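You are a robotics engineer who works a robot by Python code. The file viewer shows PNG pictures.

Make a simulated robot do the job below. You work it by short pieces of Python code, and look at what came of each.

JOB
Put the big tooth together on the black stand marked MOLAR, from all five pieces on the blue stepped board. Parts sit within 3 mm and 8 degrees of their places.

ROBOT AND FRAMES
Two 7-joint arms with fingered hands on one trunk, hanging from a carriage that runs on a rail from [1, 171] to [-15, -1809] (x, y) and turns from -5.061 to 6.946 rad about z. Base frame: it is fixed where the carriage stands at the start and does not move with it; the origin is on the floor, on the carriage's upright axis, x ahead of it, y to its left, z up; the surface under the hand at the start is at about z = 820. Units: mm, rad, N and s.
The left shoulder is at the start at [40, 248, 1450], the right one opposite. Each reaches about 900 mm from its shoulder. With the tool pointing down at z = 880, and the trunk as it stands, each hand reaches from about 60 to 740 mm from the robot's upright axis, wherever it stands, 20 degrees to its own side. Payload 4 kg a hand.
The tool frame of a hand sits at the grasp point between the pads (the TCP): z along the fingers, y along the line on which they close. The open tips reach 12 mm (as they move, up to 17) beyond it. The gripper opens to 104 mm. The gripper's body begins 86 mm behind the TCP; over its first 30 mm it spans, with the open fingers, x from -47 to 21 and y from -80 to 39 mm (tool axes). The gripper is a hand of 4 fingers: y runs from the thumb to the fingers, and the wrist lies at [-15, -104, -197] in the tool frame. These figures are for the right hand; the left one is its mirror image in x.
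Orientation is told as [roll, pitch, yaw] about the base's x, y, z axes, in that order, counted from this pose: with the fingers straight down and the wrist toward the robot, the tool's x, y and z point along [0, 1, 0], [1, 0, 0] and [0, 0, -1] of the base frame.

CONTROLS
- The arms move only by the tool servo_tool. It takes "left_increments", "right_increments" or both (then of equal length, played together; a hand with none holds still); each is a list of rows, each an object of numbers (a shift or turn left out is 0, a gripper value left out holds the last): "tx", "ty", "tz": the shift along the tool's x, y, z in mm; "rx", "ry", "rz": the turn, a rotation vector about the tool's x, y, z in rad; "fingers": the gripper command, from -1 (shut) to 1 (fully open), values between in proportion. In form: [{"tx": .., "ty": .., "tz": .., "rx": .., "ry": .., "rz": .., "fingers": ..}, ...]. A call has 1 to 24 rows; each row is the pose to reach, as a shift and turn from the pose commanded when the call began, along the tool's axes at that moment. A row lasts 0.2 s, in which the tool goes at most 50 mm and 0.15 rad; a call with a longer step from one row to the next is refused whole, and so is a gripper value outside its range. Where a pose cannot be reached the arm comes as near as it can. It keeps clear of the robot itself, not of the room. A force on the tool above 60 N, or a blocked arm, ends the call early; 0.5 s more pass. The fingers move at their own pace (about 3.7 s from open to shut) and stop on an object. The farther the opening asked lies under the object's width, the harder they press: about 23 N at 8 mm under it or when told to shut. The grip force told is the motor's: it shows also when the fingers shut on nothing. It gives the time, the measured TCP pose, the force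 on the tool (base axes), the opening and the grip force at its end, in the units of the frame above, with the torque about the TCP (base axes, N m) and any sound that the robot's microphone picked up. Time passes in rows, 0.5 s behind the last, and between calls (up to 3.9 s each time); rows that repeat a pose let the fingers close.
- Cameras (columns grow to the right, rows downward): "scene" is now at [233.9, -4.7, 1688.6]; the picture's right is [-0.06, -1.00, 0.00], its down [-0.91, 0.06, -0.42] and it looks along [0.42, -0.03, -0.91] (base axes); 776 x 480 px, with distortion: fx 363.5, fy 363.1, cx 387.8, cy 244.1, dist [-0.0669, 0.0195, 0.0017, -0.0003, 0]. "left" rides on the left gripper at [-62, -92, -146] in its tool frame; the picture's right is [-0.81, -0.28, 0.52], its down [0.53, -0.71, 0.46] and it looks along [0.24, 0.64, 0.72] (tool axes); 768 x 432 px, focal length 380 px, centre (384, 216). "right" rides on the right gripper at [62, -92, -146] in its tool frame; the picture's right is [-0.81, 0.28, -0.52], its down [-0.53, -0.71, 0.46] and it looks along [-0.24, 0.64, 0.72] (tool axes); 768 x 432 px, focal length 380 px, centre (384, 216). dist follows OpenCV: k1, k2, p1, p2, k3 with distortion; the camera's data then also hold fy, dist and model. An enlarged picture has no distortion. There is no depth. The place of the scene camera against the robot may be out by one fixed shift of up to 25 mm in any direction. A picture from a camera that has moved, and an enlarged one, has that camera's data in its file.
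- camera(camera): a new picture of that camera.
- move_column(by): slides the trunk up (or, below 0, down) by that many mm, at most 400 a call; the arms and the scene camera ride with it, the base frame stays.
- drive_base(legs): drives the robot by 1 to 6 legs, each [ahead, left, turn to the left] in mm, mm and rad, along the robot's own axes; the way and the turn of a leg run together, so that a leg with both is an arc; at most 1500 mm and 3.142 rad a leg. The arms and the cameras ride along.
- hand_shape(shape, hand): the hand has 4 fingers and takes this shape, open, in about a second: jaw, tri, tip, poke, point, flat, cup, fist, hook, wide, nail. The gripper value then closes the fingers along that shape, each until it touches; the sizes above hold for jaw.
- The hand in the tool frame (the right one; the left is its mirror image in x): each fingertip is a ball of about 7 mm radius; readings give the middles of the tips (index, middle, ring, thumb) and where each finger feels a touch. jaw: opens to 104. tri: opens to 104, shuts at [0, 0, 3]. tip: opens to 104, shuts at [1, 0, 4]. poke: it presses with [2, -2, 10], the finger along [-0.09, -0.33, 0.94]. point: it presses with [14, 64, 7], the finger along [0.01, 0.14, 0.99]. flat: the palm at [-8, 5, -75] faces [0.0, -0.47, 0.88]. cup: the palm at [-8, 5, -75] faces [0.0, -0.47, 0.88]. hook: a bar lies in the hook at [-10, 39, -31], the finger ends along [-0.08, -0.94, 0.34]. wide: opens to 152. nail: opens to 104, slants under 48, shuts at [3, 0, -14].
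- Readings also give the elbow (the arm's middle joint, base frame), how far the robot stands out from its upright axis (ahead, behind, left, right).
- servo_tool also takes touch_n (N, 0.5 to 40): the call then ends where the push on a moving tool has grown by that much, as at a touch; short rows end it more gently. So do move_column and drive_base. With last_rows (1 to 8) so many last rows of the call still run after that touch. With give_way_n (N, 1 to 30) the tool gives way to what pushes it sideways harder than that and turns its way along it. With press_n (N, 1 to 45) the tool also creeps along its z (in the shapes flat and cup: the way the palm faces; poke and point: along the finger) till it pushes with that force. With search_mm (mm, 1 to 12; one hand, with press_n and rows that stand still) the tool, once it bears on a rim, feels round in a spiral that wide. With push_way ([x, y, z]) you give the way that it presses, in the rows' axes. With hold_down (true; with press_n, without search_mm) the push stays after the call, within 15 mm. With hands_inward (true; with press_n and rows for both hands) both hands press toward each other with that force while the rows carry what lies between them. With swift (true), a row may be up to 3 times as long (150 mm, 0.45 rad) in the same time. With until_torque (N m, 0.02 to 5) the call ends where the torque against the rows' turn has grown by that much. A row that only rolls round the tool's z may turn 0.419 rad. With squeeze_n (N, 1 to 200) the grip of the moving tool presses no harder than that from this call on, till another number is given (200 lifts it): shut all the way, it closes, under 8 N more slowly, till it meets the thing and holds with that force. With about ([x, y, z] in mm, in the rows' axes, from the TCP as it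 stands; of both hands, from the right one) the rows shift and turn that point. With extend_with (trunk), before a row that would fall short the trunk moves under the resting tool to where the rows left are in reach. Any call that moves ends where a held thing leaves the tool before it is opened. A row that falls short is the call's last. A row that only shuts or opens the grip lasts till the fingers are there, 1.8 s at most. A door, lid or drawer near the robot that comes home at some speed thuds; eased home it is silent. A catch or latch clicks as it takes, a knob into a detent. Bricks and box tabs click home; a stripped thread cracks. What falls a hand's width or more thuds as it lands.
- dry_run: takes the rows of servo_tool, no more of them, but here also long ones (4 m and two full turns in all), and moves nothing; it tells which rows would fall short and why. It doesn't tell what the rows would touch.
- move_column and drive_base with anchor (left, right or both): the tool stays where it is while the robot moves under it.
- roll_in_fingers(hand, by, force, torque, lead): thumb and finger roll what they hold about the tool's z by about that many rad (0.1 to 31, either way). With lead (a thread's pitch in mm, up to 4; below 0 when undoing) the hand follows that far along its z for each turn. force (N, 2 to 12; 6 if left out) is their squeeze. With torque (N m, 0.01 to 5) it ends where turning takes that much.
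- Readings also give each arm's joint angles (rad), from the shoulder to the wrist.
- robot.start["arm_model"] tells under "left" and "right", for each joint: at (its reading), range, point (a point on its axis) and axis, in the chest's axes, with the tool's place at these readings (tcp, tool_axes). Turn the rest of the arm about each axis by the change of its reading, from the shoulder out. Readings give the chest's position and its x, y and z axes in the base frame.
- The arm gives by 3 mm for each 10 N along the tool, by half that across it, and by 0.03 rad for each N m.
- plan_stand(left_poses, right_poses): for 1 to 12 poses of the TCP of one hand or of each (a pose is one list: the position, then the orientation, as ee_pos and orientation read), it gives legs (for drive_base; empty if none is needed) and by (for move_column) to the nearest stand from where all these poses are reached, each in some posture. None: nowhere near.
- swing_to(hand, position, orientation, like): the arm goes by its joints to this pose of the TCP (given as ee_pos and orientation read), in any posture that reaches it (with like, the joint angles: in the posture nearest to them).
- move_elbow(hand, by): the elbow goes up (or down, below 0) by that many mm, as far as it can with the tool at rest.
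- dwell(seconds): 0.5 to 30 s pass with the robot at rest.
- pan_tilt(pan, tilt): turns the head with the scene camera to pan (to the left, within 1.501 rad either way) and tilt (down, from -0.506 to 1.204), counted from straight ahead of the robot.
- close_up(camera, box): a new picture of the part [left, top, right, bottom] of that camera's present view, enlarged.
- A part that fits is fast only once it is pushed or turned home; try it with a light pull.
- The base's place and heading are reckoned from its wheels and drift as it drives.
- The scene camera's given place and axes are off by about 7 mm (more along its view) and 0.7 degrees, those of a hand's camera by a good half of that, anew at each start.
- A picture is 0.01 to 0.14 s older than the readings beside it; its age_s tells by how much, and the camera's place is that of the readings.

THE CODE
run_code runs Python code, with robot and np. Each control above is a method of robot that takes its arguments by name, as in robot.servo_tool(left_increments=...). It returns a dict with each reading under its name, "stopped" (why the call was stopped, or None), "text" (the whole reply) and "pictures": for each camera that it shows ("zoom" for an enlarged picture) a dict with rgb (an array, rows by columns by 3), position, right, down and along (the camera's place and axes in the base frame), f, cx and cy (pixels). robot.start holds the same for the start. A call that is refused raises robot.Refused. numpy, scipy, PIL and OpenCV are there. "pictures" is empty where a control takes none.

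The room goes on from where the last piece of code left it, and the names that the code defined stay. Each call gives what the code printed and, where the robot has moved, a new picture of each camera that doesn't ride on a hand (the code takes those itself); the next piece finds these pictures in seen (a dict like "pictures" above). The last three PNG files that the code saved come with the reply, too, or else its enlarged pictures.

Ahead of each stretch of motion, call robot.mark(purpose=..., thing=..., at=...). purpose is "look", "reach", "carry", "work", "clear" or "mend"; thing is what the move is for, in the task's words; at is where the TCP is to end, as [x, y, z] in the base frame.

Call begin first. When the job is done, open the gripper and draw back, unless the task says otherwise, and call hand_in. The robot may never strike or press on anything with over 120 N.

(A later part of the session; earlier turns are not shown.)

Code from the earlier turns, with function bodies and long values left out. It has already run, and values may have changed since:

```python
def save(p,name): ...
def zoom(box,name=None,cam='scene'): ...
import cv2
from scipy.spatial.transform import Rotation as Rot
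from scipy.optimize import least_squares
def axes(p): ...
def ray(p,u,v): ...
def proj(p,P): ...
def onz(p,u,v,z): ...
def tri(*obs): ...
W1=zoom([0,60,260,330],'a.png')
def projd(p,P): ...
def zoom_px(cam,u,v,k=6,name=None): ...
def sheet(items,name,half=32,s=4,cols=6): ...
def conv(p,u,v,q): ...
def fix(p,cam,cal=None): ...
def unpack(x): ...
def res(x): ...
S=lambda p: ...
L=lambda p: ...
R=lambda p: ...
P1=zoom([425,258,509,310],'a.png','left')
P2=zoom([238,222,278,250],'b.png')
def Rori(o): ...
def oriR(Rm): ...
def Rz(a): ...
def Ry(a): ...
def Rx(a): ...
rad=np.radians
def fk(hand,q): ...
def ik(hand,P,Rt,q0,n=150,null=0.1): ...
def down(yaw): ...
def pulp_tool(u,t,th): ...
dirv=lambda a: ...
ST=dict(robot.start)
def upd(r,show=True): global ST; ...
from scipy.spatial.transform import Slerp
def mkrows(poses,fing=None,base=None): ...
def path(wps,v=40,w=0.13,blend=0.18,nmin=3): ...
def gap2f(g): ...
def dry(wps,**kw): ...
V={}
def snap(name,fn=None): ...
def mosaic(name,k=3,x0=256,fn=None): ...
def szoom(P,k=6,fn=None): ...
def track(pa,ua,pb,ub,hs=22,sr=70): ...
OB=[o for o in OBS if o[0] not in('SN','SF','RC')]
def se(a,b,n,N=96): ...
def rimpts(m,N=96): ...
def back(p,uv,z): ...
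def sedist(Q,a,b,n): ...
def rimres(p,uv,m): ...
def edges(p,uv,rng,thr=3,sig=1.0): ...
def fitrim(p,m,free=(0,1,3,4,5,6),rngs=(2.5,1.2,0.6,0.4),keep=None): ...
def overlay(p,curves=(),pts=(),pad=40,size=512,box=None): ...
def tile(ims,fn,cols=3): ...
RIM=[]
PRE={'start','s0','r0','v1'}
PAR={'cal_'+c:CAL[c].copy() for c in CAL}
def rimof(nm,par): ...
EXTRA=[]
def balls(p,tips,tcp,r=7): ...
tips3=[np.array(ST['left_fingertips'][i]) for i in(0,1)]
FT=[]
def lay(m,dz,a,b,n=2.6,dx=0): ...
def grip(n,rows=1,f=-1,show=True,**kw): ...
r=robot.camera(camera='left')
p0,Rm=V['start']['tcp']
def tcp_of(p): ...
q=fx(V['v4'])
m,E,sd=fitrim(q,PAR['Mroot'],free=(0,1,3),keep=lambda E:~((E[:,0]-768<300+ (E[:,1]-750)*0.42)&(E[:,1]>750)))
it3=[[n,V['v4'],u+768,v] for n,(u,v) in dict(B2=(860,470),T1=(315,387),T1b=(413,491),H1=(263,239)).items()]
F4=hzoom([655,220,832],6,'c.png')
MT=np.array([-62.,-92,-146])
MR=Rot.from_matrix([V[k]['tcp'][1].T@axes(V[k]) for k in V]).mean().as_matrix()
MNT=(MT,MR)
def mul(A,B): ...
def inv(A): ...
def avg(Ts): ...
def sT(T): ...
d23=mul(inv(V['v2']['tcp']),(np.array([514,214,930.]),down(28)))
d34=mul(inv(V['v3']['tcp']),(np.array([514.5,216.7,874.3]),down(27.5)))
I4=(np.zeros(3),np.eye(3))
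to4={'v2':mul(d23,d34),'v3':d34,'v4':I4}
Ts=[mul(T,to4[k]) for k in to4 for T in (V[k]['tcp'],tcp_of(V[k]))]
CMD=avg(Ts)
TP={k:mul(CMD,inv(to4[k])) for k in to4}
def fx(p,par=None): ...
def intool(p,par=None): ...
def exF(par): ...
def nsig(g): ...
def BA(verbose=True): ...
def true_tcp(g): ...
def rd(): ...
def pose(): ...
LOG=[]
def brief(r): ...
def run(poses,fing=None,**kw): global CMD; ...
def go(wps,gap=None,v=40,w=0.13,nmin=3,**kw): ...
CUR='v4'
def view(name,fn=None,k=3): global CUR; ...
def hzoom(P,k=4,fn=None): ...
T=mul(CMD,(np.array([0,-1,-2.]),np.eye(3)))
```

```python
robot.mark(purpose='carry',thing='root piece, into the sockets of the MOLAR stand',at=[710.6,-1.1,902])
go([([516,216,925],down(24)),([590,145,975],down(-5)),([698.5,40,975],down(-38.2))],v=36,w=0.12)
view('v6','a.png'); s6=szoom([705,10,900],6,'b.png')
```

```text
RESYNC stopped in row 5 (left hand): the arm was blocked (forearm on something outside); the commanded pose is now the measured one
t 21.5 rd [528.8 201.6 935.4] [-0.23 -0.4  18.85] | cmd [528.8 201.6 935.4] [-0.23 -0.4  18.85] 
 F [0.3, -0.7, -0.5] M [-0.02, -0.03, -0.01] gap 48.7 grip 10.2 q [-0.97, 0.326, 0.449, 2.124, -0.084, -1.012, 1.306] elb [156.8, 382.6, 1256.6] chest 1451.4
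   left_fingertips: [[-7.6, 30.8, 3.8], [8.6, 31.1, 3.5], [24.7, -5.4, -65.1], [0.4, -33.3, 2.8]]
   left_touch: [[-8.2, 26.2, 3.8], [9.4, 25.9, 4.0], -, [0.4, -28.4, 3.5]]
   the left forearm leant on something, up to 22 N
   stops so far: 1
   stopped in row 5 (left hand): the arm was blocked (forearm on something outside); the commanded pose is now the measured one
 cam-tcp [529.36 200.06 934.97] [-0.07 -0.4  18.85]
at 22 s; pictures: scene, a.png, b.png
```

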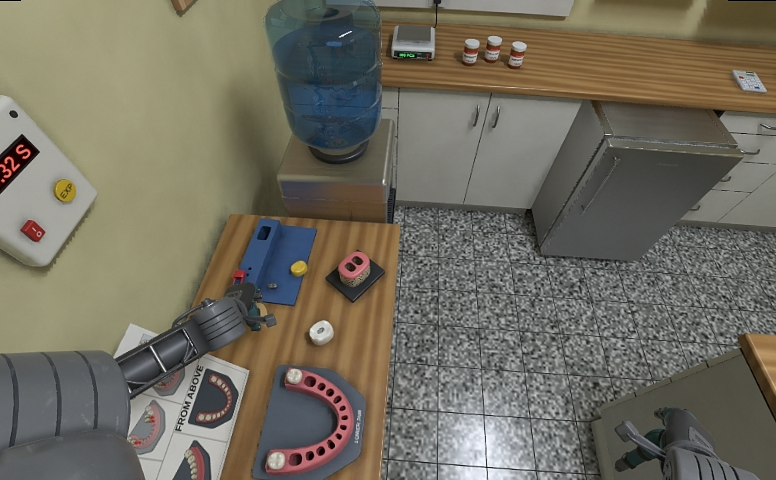

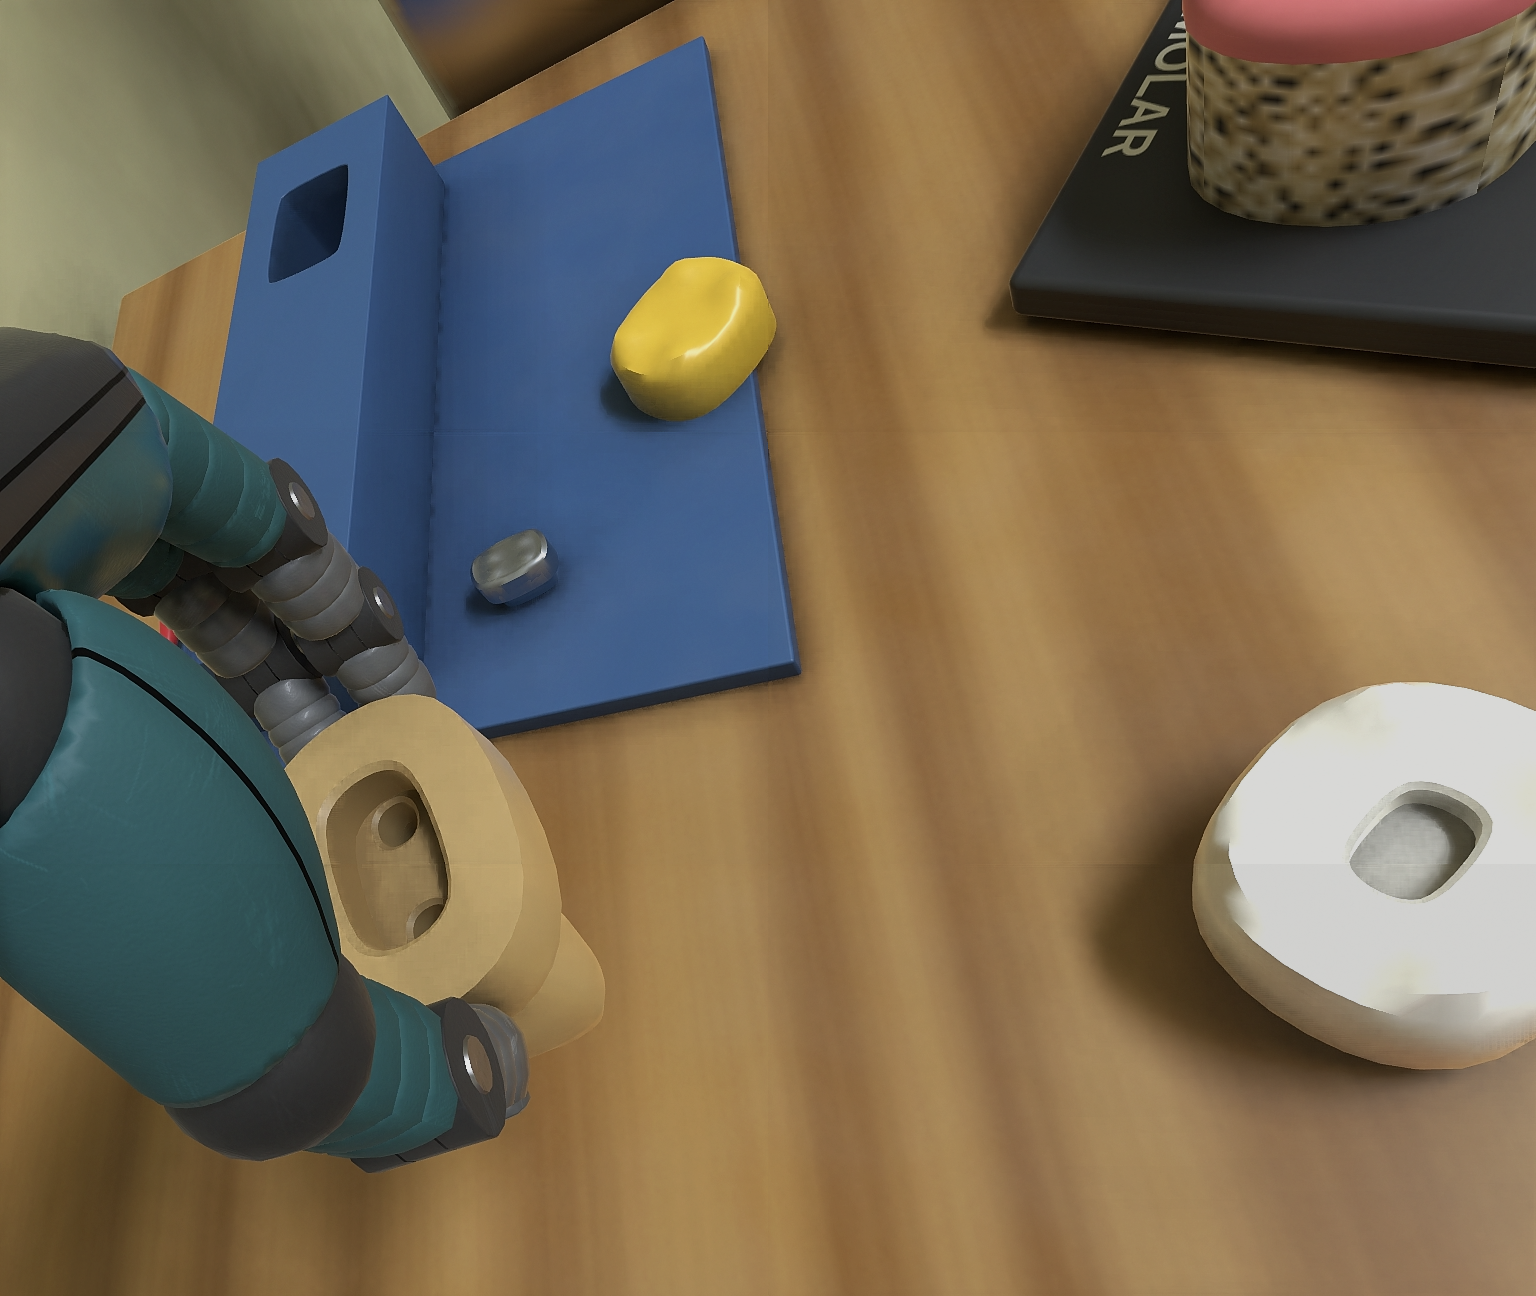

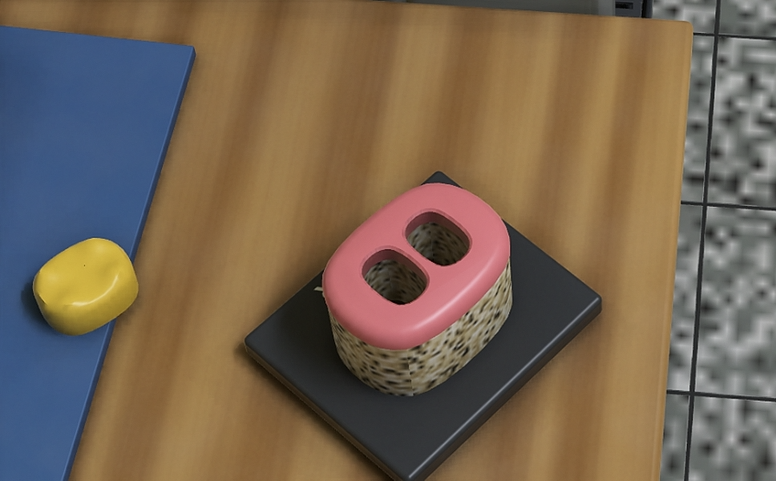

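```python
HD=-0.883
def fkw(q,cz=1452.,h=None):
    h=HD if h is None else h; p,Rm,pts,axs=fk('left',q); C=np.array([0,0,cz]); return Rz(h)@p+C,Rz(h)@Rm,pts@Rz(h).T+C
def follow(q,poses,cz=1452.,h=None,Wt=np.ones(7),sub=4):
    h=HD if h is None else h; q=np.array(q,float); out=[]; C=np.array([0,0,cz])
    for P,Rt in poses:
        P=Rz(-h)@(P-C); Rt=Rz(-h)@Rt
        for k in range(sub+3):
            p,Rm,pts,axs=fk('left',q); e=np.r_[(P-p)/300,cv2.Rodrigues(Rt@Rm.T)[0].ravel()]/max(1,sub-k)
            J=np.r_[np.cross(axs,p-pts).T/300,axs.T]; q=q+(Wt[:,None]*J.T)@np.linalg.solve((J*Wt)@J.T+1e-4*np.eye(6),e)
        out.append(q.copy())
    return out
def lin(A,B,n=10):
    sl=Slerp([0,1],Rot.from_matrix([A[1],B[1]])); return [(A[0]+(B[0]-A[0])*s,sl(s).as_matrix()) for s in np.linspace(0,1,n+1)[1:]]
prs=[([0.215,0.298,-0.038,1.883,0.257,-1.429,0.127],[0.147,0.237,-0.349,1.976,-0.209,-1.595,0.826]),([-0.904,0.061,0.761,2.494,0.072,-1.382,1.011],[-0.88,0.12,0.496,2.136,-0.162,-1.087,1.243]),([-0.88,0.12,0.496,2.136,-0.162,-1.087,1.243],[-0.855,0.237,0.391,1.939,-0.211,-0.984,1.412]),([-0.857,0.236,0.393,1.948,-0.211,-0.99,1.412],[-0.97,0.326,0.449,2.124,-0.084,-1.012,1.306])]
for a,b in prs:
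    q=follow(a,lin(fkw(a),fkw(b)))[-1]; print(q,np.array(b),fkw(q)[2][3],fkw(b)[2][3])
q=ST['left_joint angles']; p,Rm,pts=fkw(q,1451.4); print(p,pts[[1,3,5]])
Sh,El,Wr=pts[[1,3,5]]; ax=(Wr-Sh)/np.linalg.norm(Wr-Sh)
for a in range(-100,101,20): print(a,Sh+Rot.from_rotvec(ax*rad(a)).apply(El-Sh))
W1['g']='s0'
def ony(p,u,v,y):
    o,d=ray(p,u,v); return o+d*(y-o[1])/d[1]
print('sheet top corner',ony(fx(W1),322,432,430),'panel corners',ony(fx(W1),198,194,435),ony(fx(W1),140,358,435),'EXP',ony(fx(W1),136,200,395),'switch',ony(fx(W1),100,292,395))
w=zoom([0,90,200,290],'a.png')
```

```text
[ 0.09  0.06 -0.23  1.98 -0.34 -1.55  0.66] [ 0.15  0.24 -0.35  1.98 -0.21 -1.59  0.83] [ 264.84   88.09 1131.88] [ 315.93  110.54 1141.78]
[-0.81  0.    0.56  2.14 -0.17 -1.07  1.1 ] [-0.88  0.12  0.5   2.14 -0.16 -1.09  1.24] [  92.5   305.75 1209.88] [ 112.65  338.13 1227.05]
[-0.8   0.13  0.46  1.94 -0.22 -0.96  1.28] [-0.85  0.24  0.39  1.94 -0.21 -0.98  1.41] [ 125.    324.71 1210.08] [ 146.98  350.23 1225.41]
[-0.97  0.33  0.45  2.12 -0.08 -1.01  1.31] [-0.97  0.33  0.45  2.12 -0.08 -1.01  1.31] [ 158.37  381.72 1257.71] [ 158.52  381.84 1257.83]
[528.34 204.14 936.3 ] [[ 217.24  126.72 1451.4 ]
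 [ 158.52  381.84 1257.23]
 [ 422.99  184.19 1132.65]]
-100 [ 153.1   -38.61 1177.93]
-80 [ 101.42   41.25 1158.97]
-60 [  74.58  134.46 1158.45]
-40 [  75.8   229.77 1176.42]
-20 [ 104.96  315.69 1210.73]
0 [ 158.52  381.84 1257.23]
20 [ 230.03  420.27 1310.32]
40 [ 310.87  426.32 1363.59]
60 [ 391.28  399.27 1410.62]
80 [ 461.56  342.39 1445.73]
100 [ 513.24  262.53 1464.69]
sheet top corner [455.69 430.   993.  ] panel corners [ 614.21  435.   1237.34] [ 452.95  435.   1238.52] EXP [ 542.09  395.   1324.29] switch [ 465.8   395.   1324.18]
at 22 s; pictures: a.png
```

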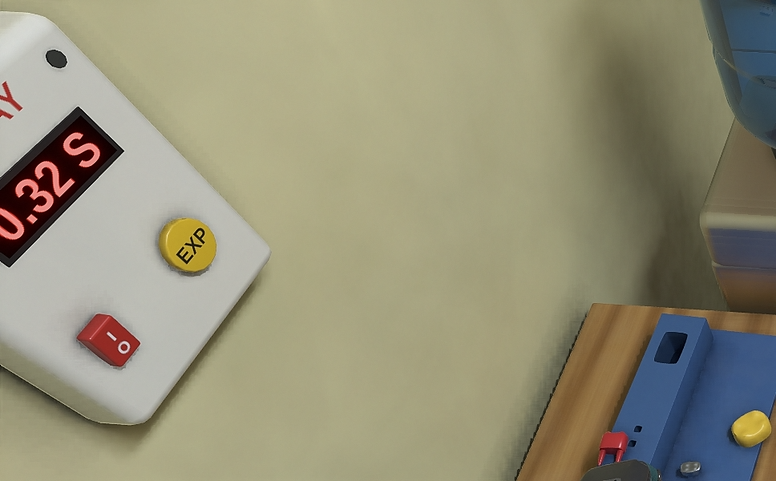

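```python
def swivel(q,dz,cz=1452.):
    q=np.array(q,float); T=fkw(q,cz); z0=T[2][3][2]
    for k in range(400):
        p,Rm,pts,axs=fk('left',q); J=np.r_[np.cross(axs,p-pts).T/300,axs.T]; n=np.linalg.svd(J)[2][-1]
        g=(fkw(q+1e-3*n,cz)[2][3][2]-fkw(q,cz)[2][3][2])/1e-3; e=z0+dz-fkw(q,cz)[2][3][2]
        if abs(e)<0.5 or abs(g)<5: break
        q=follow(q+n*np.clip(e/g,-.02,.02),[T[:2]],cz,sub=1)[0]
    return q
def sim(wps,q=None,cz=None,pr=True,**kw):
    cz=ST['chest position'][2] if cz is None else cz
    qs=follow(ST['left_joint angles'] if q is None else q,path(wps,**kw),cz); E=np.array([fkw(q,cz)[2][3] for q in qs])
    if pr: print('rows',len(qs),'elbow y',E[:,1].round(),'\n q2',np.array(qs)[:,1],'\n end',qs[-1],E[-1])
    return qs
CMD=avg([rd(),tcp_of(V['v6'])]); TP['v6']=pose()
for dz in (0,-25,-45):
    q=swivel(ST['left_joint angles'],dz); print('== dz',dz,q,fkw(q)[2][3])
    sim([([590,145,975],down(-5)),([698.5,40,975],down(-38.2))],q)
    sim([([590,125,965],down(12)),([698.5,40,972],down(-38.2))],q)
```

```text
== dz 0 [-0.97  0.33  0.45  2.12 -0.08 -1.01  1.31] [ 158.52  381.84 1257.83]
rows 10 elbow y [384. 391. 400. 406. 405. 399. 389. 373. 357. 348.] 
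 q2 [0.36 0.42 0.51 0.61 0.72 0.84 0.97 1.12 1.23 1.28] 
 end [-0.66  1.28  0.08  1.69  0.77 -0.45  0.67] [ 438.84  348.24 1361.62]
rows 12 elbow y [380. 377. 370. 366. 369. 371. 373. 372. 369. 363. 357. 353.] 
 q2 [0.35 0.39 0.46 0.52 0.59 0.67 0.75 0.83 0.93 1.04 1.11 1.16] 
 end [-0.6   1.16  0.13  1.68  0.81 -0.53  0.5 ] [ 418.    352.58 1329.25]
== dz -25 [-0.89  0.18  0.51  2.12 -0.09 -1.    1.13] [ 128.4   351.02 1232.84]
rows 10 elbow y [355. 364. 376. 386. 390. 387. 381. 370. 360. 354.] 
 q2 [0.21 0.28 0.37 0.48 0.59 0.7  0.83 0.96 1.05 1.09] 
 end [-0.59  1.09  0.18  1.69  0.82 -0.58  0.42] [ 406.17  353.77 1313.59]
rows 12 elbow y [349. 347. 341. 338. 343. 349. 354. 357. 357. 355. 352. 349.] 
 q2 [0.21 0.25 0.31 0.37 0.44 0.52 0.6  0.69 0.78 0.88 0.94 0.98] 
 end [-0.54  0.98  0.22  1.68  0.82 -0.65  0.29] [ 387.35  349.43 1284.97]
== dz -45 [-0.82  0.06  0.57  2.12 -0.08 -0.99  0.97] [ 106.51  318.49 1212.84]
rows 10 elbow y [323. 334. 349. 362. 368. 369. 366. 359. 351. 346.] 
 q2 [0.09 0.15 0.25 0.36 0.46 0.58 0.69 0.81 0.88 0.92] 
 end [-0.52  0.92  0.26  1.69  0.82 -0.7   0.23] [ 377.24  346.44 1271.51]
rows 12 elbow y [317. 314. 309. 308. 315. 323. 331. 336. 339. 340. 338. 337.] 
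 q2 [0.08 0.12 0.18 0.25 0.32 0.39 0.47 0.56 0.65 0.74 0.8  0.83] 
 end [-0.47  0.83  0.3   1.68  0.8  -0.76  0.14] [ 361.66  336.73 1248.24]
at 22 s; pictures: none, as the robot has not moved
```

```python
robot.mark(purpose='mend',thing='elbow away from the wall',at=[529,201,935])
r=upd(robot.move_elbow(hand='left',by=-30),False); brief(r)
wps=[([578,108,965],down(15)),([698.5,40,972],down(-38.2))]
qs=sim(wps,v=36,w=0.12)
if max(fkw(q)[2][3][1] for q in qs)<358:
    robot.mark(purpose='carry',thing='root piece, into the sockets of the MOLAR stand',at=[710.6,-1.1,902])
    go(wps,v=36,w=0.12)
```

```text
t 22.5 rd [529.3 204.4 933.6] [-0.   -0.46 18.85] | cmd [529.08 200.83 935.19] [-0.15 -0.4  18.85] 
 F [0.6, 0.2, -0.4] M [-0.01, 0.02, 0.04] gap 48.7 grip 10.6 q [-0.885, 0.171, 0.511, 2.119, -0.086, -0.997, 1.114] elb [126.4, 346.4, 1228.4] chest 1451.5
   left_fingertips: [[-7.6, 30.8, 3.8], [8.6, 31.1, 3.5], [24.7, -5.4, -65.1], [0.4, -33.3, 2.8]]
   left_touch: [[-8.1, 25.9, 4.0], [8.7, 26.2, 4.2], -, [-0.2, -28.3, 2.8]]
   the left forearm leant on something, up to 8 N
   stops so far: 1
rows 13 elbow y [345. 339. 329. 321. 323. 331. 338. 344. 348. 351. 351. 349. 347.] 
 q2 [0.19 0.21 0.25 0.29 0.35 0.42 0.5  0.57 0.66 0.75 0.84 0.91 0.94] 
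 end [-0.52  0.94  0.24  1.68  0.82 -0.68  0.25] [ 380.57  346.99 1275.31]
t 25.5 rd [698.2  41.4 971.2] [  0.11   0.   -37.99] | cmd [698.5  40.  972. ] [  0.    0.  -38.2] 
 F [-0.2, 1.2, -0.3] M [-0.02, 0.0, 0.02] gap 48.7 grip 10.0 q [-0.55, 0.974, 0.237, 1.689, 0.813, -0.654, 0.298] elb [385.6, 351.0, 1285.4] chest 1451.9
   left_fingertips: [[-7.6, 30.8, 3.8], [8.6, 31.1, 3.5], [24.7, -5.4, -65.1], [0.4, -33.3, 2.8]]
   left_touch: [[-8.1, 26.2, 4.2], [8.7, 25.4, 3.8], -, [0.5, -28.2, 3.0]]
   stops so far: 1
at 25 s; pictures: scene
```

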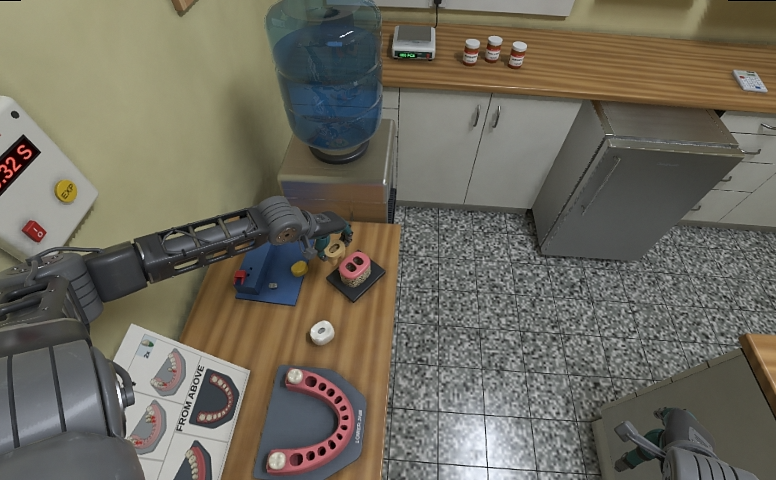

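```python
for dz in (-80,-100,-110,-120):
    q=swivel(ST['left_joint angles'],dz); print('== dz',dz,q,fkw(q)[2][3])
robot.mark(purpose='mend',thing='elbow away from the wall',at=[698.5,40,972])
r=upd(robot.move_elbow(hand='left',by=-115),False); brief(r)
view('v7','a.png'); s7=szoom([705,20,920],6,'b.png'); s7['g']='s7'
```

```text
== dz -80 [-0.39  0.63  0.41  1.69  0.74 -0.89 -0.04] [ 329.34  308.85 1206.04]
== dz -100 [-0.33  0.54  0.47  1.69  0.7  -0.96 -0.14] [ 315.12  287.71 1186.03]
== dz -110 [-0.3   0.48  0.5   1.69  0.67 -0.99 -0.19] [ 307.97  274.53 1176.03]
== dz -120 [-0.26  0.43  0.54  1.69  0.64 -1.03 -0.25] [ 300.77  258.96 1166.04]
t 27.0 rd [697.9  41.3 971. ] [  0.11   0.   -37.99] | cmd [698.5  40.  972. ] [  0.    0.  -38.2] 
 F [-0.4, 0.4, -1.4] M [0.01, -0.03, 0.01] gap 48.7 grip 9.9 q [-0.291, 0.471, 0.513, 1.691, 0.663, -1.0, -0.199] elb [303.6, 268.3, 1169.1] chest 1451.3
   left_fingertips: [[-7.6, 30.8, 3.8], [8.6, 31.1, 3.5], [24.7, -5.4, -65.1], [0.4, -33.3, 2.8]]
   left_touch: [[-7.4, 25.7, 4.8], [8.8, 26.4, 3.9], -, [0.7, -28.2, 3.3]]
   stops so far: 1
 cam-tcp [698.77  41.21 971.92] [  0.25   0.1  -37.98]
at 27 s; pictures: scene, a.png, b.png
```

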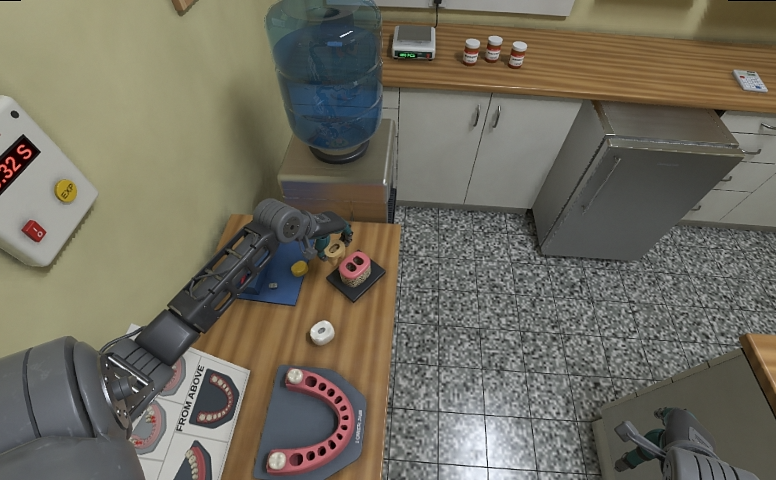

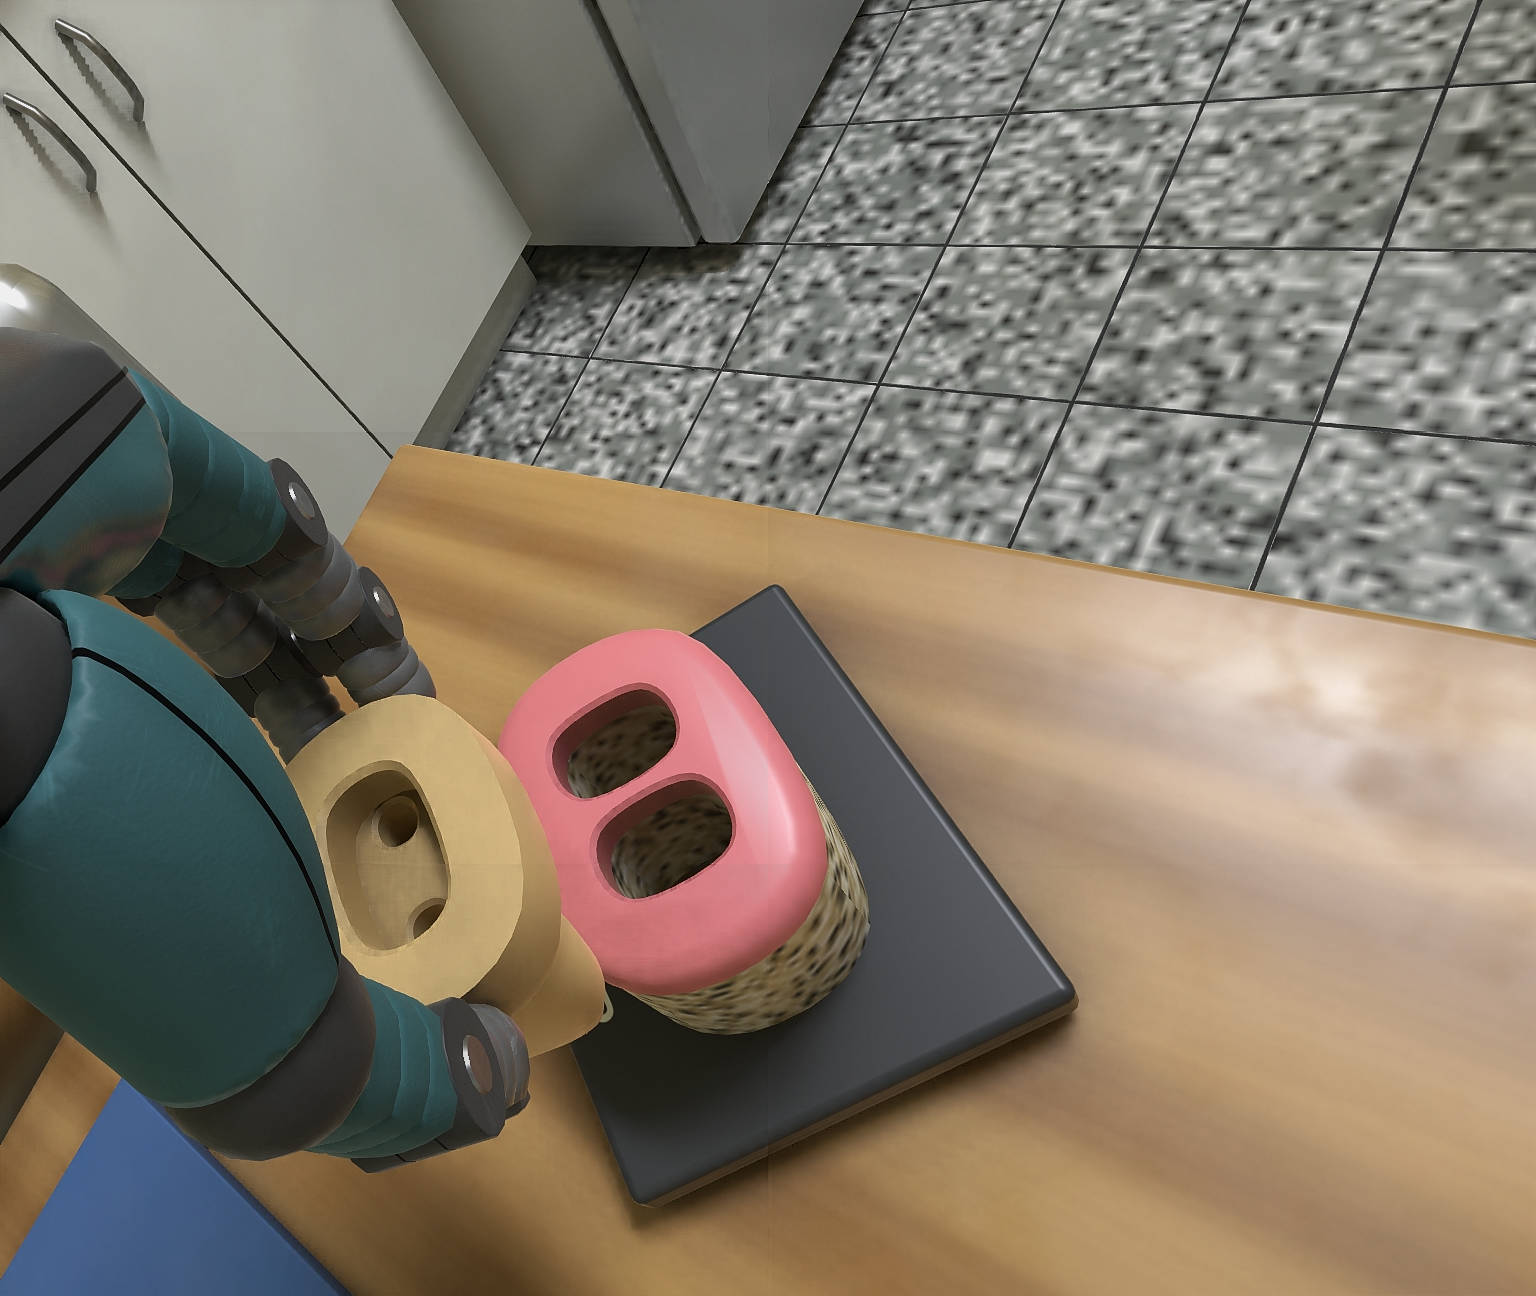

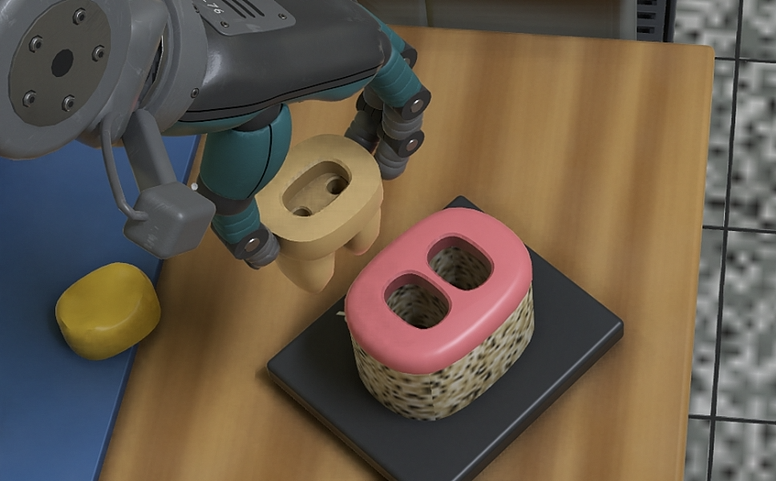

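```python
q=fx(V['v7']); cs=[];Es=[]
for nm in('SN','SF'):
    m,E,sd=fitrim(q,rimof(nm,PAR)); print(nm,m,rimof(nm,PAR),len(E),sd); RIM.append((nm,'left',V['v7'],E)); cs.append(rimpts(m)); Es.append(E)
for n,(u,v),s in [('K1',(641,1198),1),('K3',(1075,995),1),('TC',(400,444),1)]: OB.append((n,'left',V['v7'],u+768,v,s))
for n,(u,v),s in [('B1',(703,36),.5),('B2',(796,660),.4),('T2',(388,95),.5),('T3',(258,162),.5),('K1',(1010,282),1),('T2b',(447,181),1)]: OB.append((n,'left',V['v6'],u+768,v,s))
ims=[overlay(q,cs,Es)]
BA()
T=true_tcp('v7'); print(sT(T),'stand in tool',T[1].T@(PAR['Mstand'][:3]-T[0]))
q=fx(V['v7']); m0=PAR['Mroot'].copy(); m0[:3]=T[0]+T[1]@[0,-0.7,-2.5]; m0[3]=-38.2
m,E,sd=fitrim(q,m0,free=(0,1,3),rngs=(1.2,.6,.4),keep=lambda E:~((E[:,0]-768<300+(E[:,1]-750)*0.55)&(E[:,1]>750))); print(m,len(E),sd,'in tool',T[1].T@(m[:3]-T[0]))
ims.append(overlay(q,[rimpts(m),lay(m,-16,26,21),lay(m,-57,6,9,2.6,-13.5)],[E])); mroot7=m
# the cavity rim, from the free-standing root
qq=fx(V['v3']); mc=PAR['Mroot'].copy(); mc[4:7]=16,10.5,2.8
mc,E,sd=fitrim(qq,mc,rngs=(.6,.4,.3)); print('cavity',mc,len(E),sd); ims.append(overlay(qq,[rimpts(mc)],[E]))
tile(ims,'a.png')
```

```text
SN [698.68   5.91 887.17 -37.99  10.83  15.22   2.79] [699.97   7.23 887.17 -38.18  10.85  15.31   2.77] 96 0.06239520503735454
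SF [719.83 -10.76 887.17 -37.96  10.83  15.23   2.79] [721.2   -9.46 887.17 -38.18  10.85  15.31   2.77] 96 0.06582278168921428
cost 88.3637484530615 1496
Mroot [515.41 215.38 878.44  27.39  26.92  22.07   2.6 ] [0.68 0.76 1.2 ]
Mstand [709.45  -1.84 887.47 -38.31  10.84  15.29   2.77  13.49] [0.93 0.66 1.27]
XB2 [606.87 151.27 825.48] [0.77 0.63 1.38]
XH1 [684.74 281.79 869.71] [1.06 0.89 1.28]
XK1 [692.81  79.83 832.11] [1.13 0.7  1.67]
XT1 [628.11 255.37 869.61] [0.9  0.81 1.26]
cal_left [-0.51  0.66  0.27] [-0.27 -0.11  0.21]
cal_right [-0.22  1.54 -0.8 ] [-0.2   0.23  0.15]
cal_scene [  2.9  -16.98  -1.15] [-0.57 -0.06 -0.36]
n_r0 [-0.06  0.42 -0.22] [-0.09  0.1   0.07]
n_s0 [ 0.03 -0.2  -0.01] [-0.08 -0.01 -0.05]
n_start [0.28 0.23 0.82] [-0.04  0.05  0.02]
n_v1 [-0.09  0.09 -0.1 ] [ 0.01 -0.08 -0.05]
n_v2 [-0.15  0.08  0.3 ] [ 0.11  0.04 -0.02]
n_v3 [ 0.2   0.59 -1.38] [-0.05  0.04  0.02]
n_v4 [ 0.13 -0.6   0.74] [-0.12 -0.01 -0.01]
n_v6 [-0.14  0.03  0.13] [-0.02 -0.01  0.01]
n_v7 [-0.24  0.   -0.07] [ 0.01 -0.07  0.05]
pre [0.28 0.38] -0.04028360146034705
[698.83  40.21 972.32] [  0.08  -0.04 -38.21] stand in tool [-26.59  34.3   84.83]
[698.67  40.8  974.82 -37.78  26.92  22.07   2.6 ] 42 0.1303096569426538 in tool [ 0.37 -0.49 -2.5 ]
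cavity [515.43 215.38 878.44  27.41  15.97  10.58   2.83] 93 0.07231477888767399
at 27 s; pictures: a.png
```

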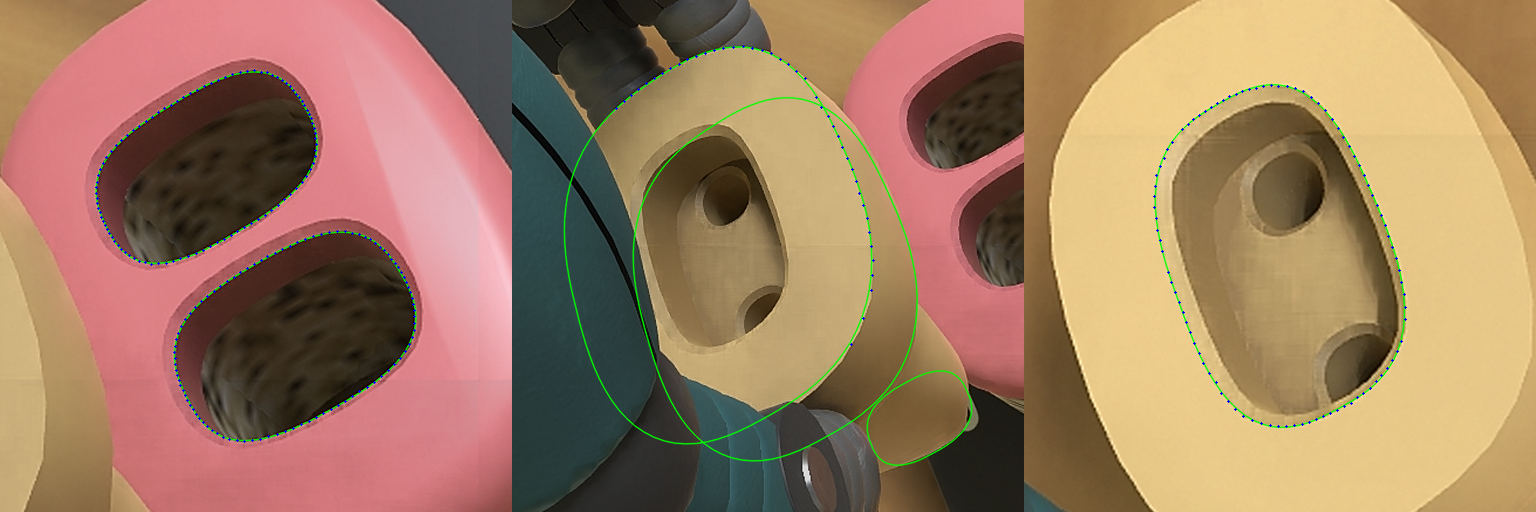

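```python
robot.mark(purpose='carry',thing='root piece, into the sockets of the MOLAR stand',at=[709.4,-2.6,902])
Pt=mul(pose(),(np.array([-26.9,34.9,0]),np.eye(3)))[0]; print(Pt)
wps=[([Pt[0],Pt[1],962],down(-38.4)),([Pt[0],Pt[1],930],None)]
sim(wps,v=18)
r=go(wps,v=18)
if not r['stopped'] and np.linalg.norm(r['left_ft_force'])<4:
    r=go([([Pt[0],Pt[1],897],None)],v=4,touch_n=6)
view('v8'); zz=hzoom([709,-2,890],2.5,'a.png'); s8=szoom([709,-2,900],6,'b.png')
```

```text
[709.29  -2.72 972.  ]
rows 7 elbow y [267. 260. 250. 241. 237. 235. 234.] 
 q2 [0.47 0.47 0.47 0.46 0.46 0.45 0.45] 
 end [-0.15  0.45  0.39  1.52  0.59 -0.91 -0.2 ] [ 324.26  233.86 1162.67]
t 28.9 rd [709.7   2.5 930.1] [  0.17   0.06 -38.33] | cmd [709.29  -2.72 930.  ] [  0.    0.  -38.4] 
 F [-0.1, -0.3, -1.0] M [-0.05, 0.02, 0.02] gap 48.7 grip 10.1 q [-0.161, 0.454, 0.391, 1.52, 0.599, -0.908, -0.202] elb [326.9, 234.9, 1164.3] chest 1451.3
   left_fingertips: [[-8.7, 31.1, 4.0], [9.1, 29.6, 4.8], [25.0, -3.9, -65.9], [-1.2, -33.8, 3.7]]
   left_touch: [[-8.7, 25.2, 3.6], [8.9, 26.7, 4.6], -, [-1.3, -27.7, 2.4]]
   stops so far: 1
RESYNC stopped in row 11 (left hand): the force on the tool changed by as much as was asked; the commanded pose now lies on the row's line, as far along as the tool got
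t 31.6 rd [710.4  -0.4 902.8] [  0.29  -0.06 -38.5 ] | cmd [710.4  -0.4 902.8] [  0.29  -0.06 -38.5 ] 
 F [1.9, -0.9, 0.0] M [0.0, -0.03, -0.02] gap 48.1 grip 9.6 q [-0.141, 0.442, 0.367, 1.44, 0.602, -0.84, -0.236] elb [323.5, 229.1, 1162.3] chest 1451.2
   left_fingertips: [[-8.7, 31.1, 4.0], [10.3, 30.8, 3.5], [25.0, -3.9, -65.9], [-0.1, -33.1, 3.3]]
   left_touch: [[-9.1, 26.0, 4.1], [9.0, 26.0, 4.1], -, [1.0, -28.9, 3.3]]
   stops so far: 1
   stopped in row 11 (left hand): the force on the tool changed by as much as was asked; the commanded pose now lies on the row's line, as far along as the tool got
 cam-tcp [711.    -0.9  903.32] [  0.3   -0.05 -38.43]
at 32 s; pictures: scene, a.png, b.png
```

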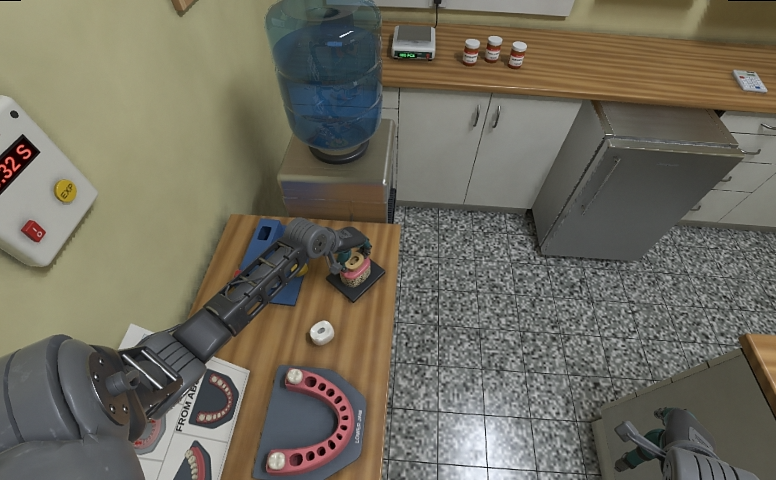

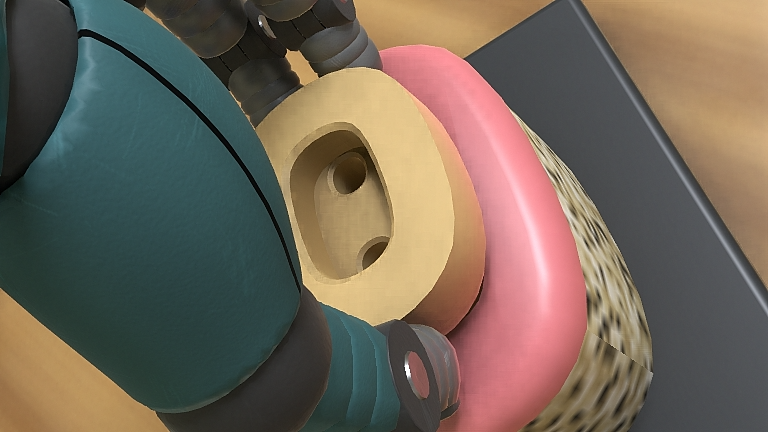

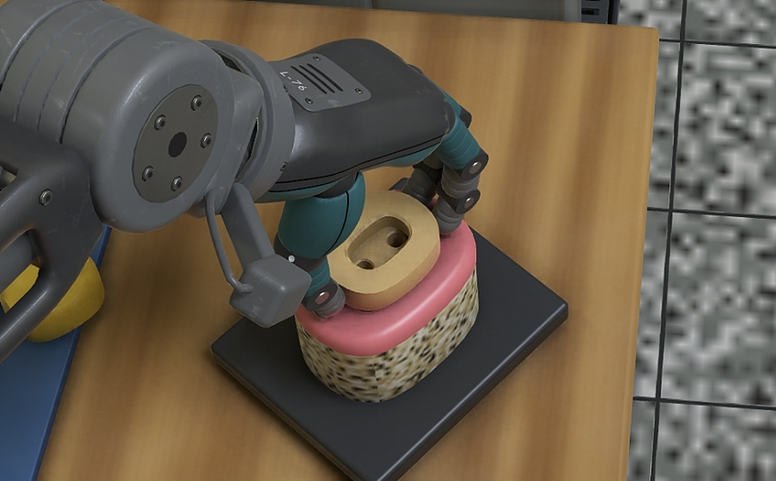

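```python
CMD=avg([rd(),tcp_of(V['v8'])]); TP['v8']=pose(); q8=ST['left_joint angles']
robot.mark(purpose='work',thing='root piece, pressed home',at=[710,-1.5,902])
r=run([pose()]*4,press_n=9)
print(fkw(q8)[0],fkw(r['left_joint angles'])[0])
view('v9'); zz=hzoom([709,-2,890],2.5,'a.png'); s9=szoom([709,-2,900],6,'b.png')
```

```text
RESYNC None
t 32.6 rd [711.   -0.1 902.1] [  0.17  -0.11 -38.39] | cmd [711.   -0.1 902.1] [  0.17  -0.11 -38.39] 
 F [-0.4, -0.9, 10.0] M [0.12, 0.12, 0.01] gap 48.2 grip 10.4 q [-0.14, 0.442, 0.367, 1.436, 0.6, -0.836, -0.234] elb [322.6, 228.7, 1162.0] chest 1451.4
   left_mean force: [-0.04, -1.54, 5.89]
   left_fingertips: [[-8.7, 31.1, 4.0], [7.4, 30.4, 3.4], [25.0, -3.9, -65.9], [0.0, -34.4, 2.9]]
   left_touch: [[-8.6, 25.3, 4.1], [8.2, 25.6, 4.0], -, [0.3, -30.8, 4.1]]
   stops so far: 1
[709.77   1.97 903.8 ] [710.61   2.65 902.95]
 cam-tcp [709.9   -0.77 901.85] [  0.23  -0.06 -38.39]
at 33 s; pictures: scene, a.png, b.png
```

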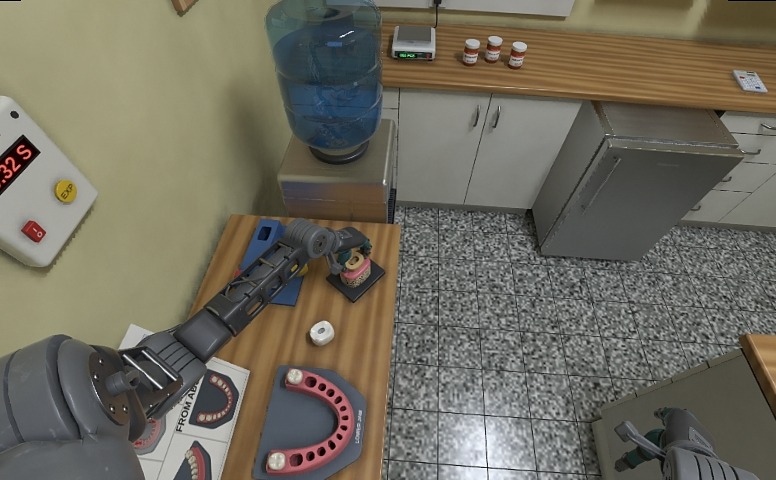

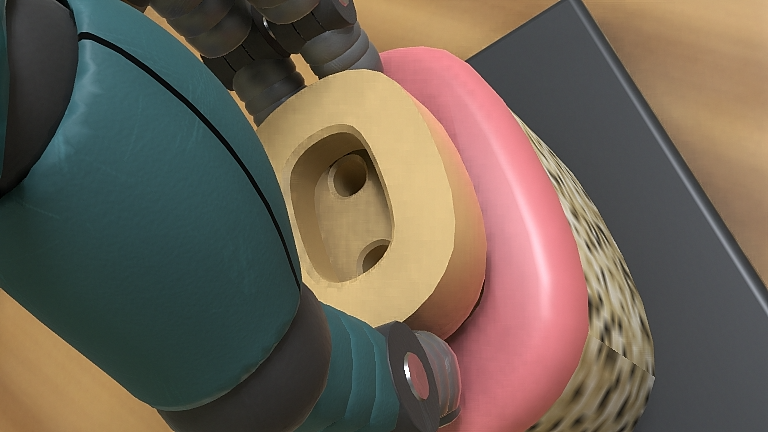

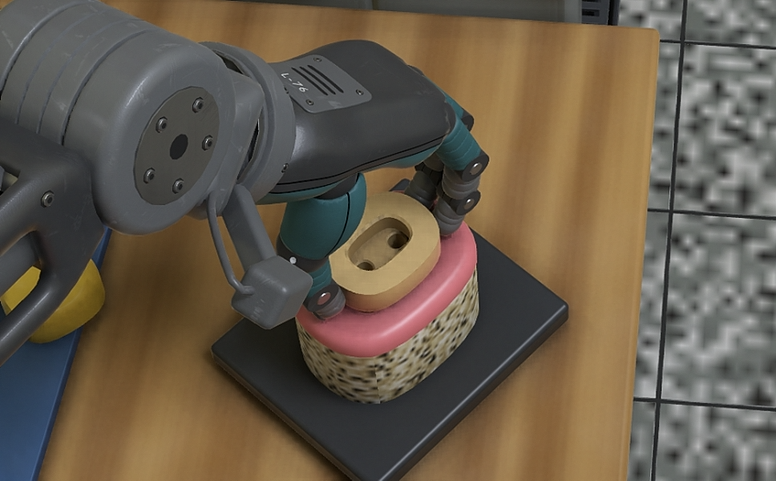

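```python
CMD=avg([rd(),tcp_of(V['v9'])]); TP['v9']=pose()
robot.mark(purpose='clear',thing='root piece',at=[700,25,965])
run([pose()],gap2f(70))
go([([710,-0.5,935],down(-38.3)),([700,25,965],down(-30))],v=25)
view('v10','a.png'); s10=szoom([709,-2,900],6,'b.png'); s10['g']='s10'
tl=tri((fx(P1),372,411),(fx(P2),288,374),(fx(V['v1']),477+768,735)); tr=tri((fx(P1),511,324),(fx(P2),407,361),(fx(V['v1']),527+768,727),(fx(V['v4']),177+768,390)); print(tl,tr)
```

```text
t 34.9 rd [710.3  -0.2 903.2] [  0.17  -0.11 -38.39] | cmd [710.45  -0.44 901.97] [  0.2   -0.09 -38.39] 
 F [0.4, 0.3, -0.5] M [0.01, 0.0, 0.01] gap 69.6 grip 0.1 q [-0.138, 0.443, 0.367, 1.438, 0.602, -0.841, -0.234] elb [326.1, 231.6, 1160.6] chest 1451.3
   left_mean force: [-0.13, -0.31, 0.46]
   left_fingertips: [[-8.2, 42.2, 4.0], [8.9, 42.3, 3.3], [25.8, -6.8, -55.8], [0.4, -43.2, 3.0]]
   stops so far: 1
t 36.2 rd [698.3  25.1 960.5] [ -0.23   0.   -29.91] | cmd [700.  25. 965.] [  0.   0. -30.] 
 F [-0.3, 0.1, 0.2] M [-0.03, 0.02, 0.03] gap 69.6 grip 0.0 q [-0.241, 0.407, 0.478, 1.689, 0.487, -0.995, -0.024] elb [299.7, 246.2, 1160.2] chest 1451.3
   left_fingertips: [[-8.2, 42.2, 4.0], [8.9, 42.3, 3.3], [24.3, -7.1, -54.9], [0.4, -43.2, 3.0]]
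   stops so far: 1
 cam-tcp [697.99  26.48 959.9 ] [ -0.19   0.06 -29.93]
(array([628.78, 307.51, 879.65]), array([0.18, 0.35, 0.3 ])) (array([629.9 , 287.59, 879.73]), array([0.09, 0.1 , 0.22, 0.04]))
at 36 s; pictures: scene, a.png, b.png
```

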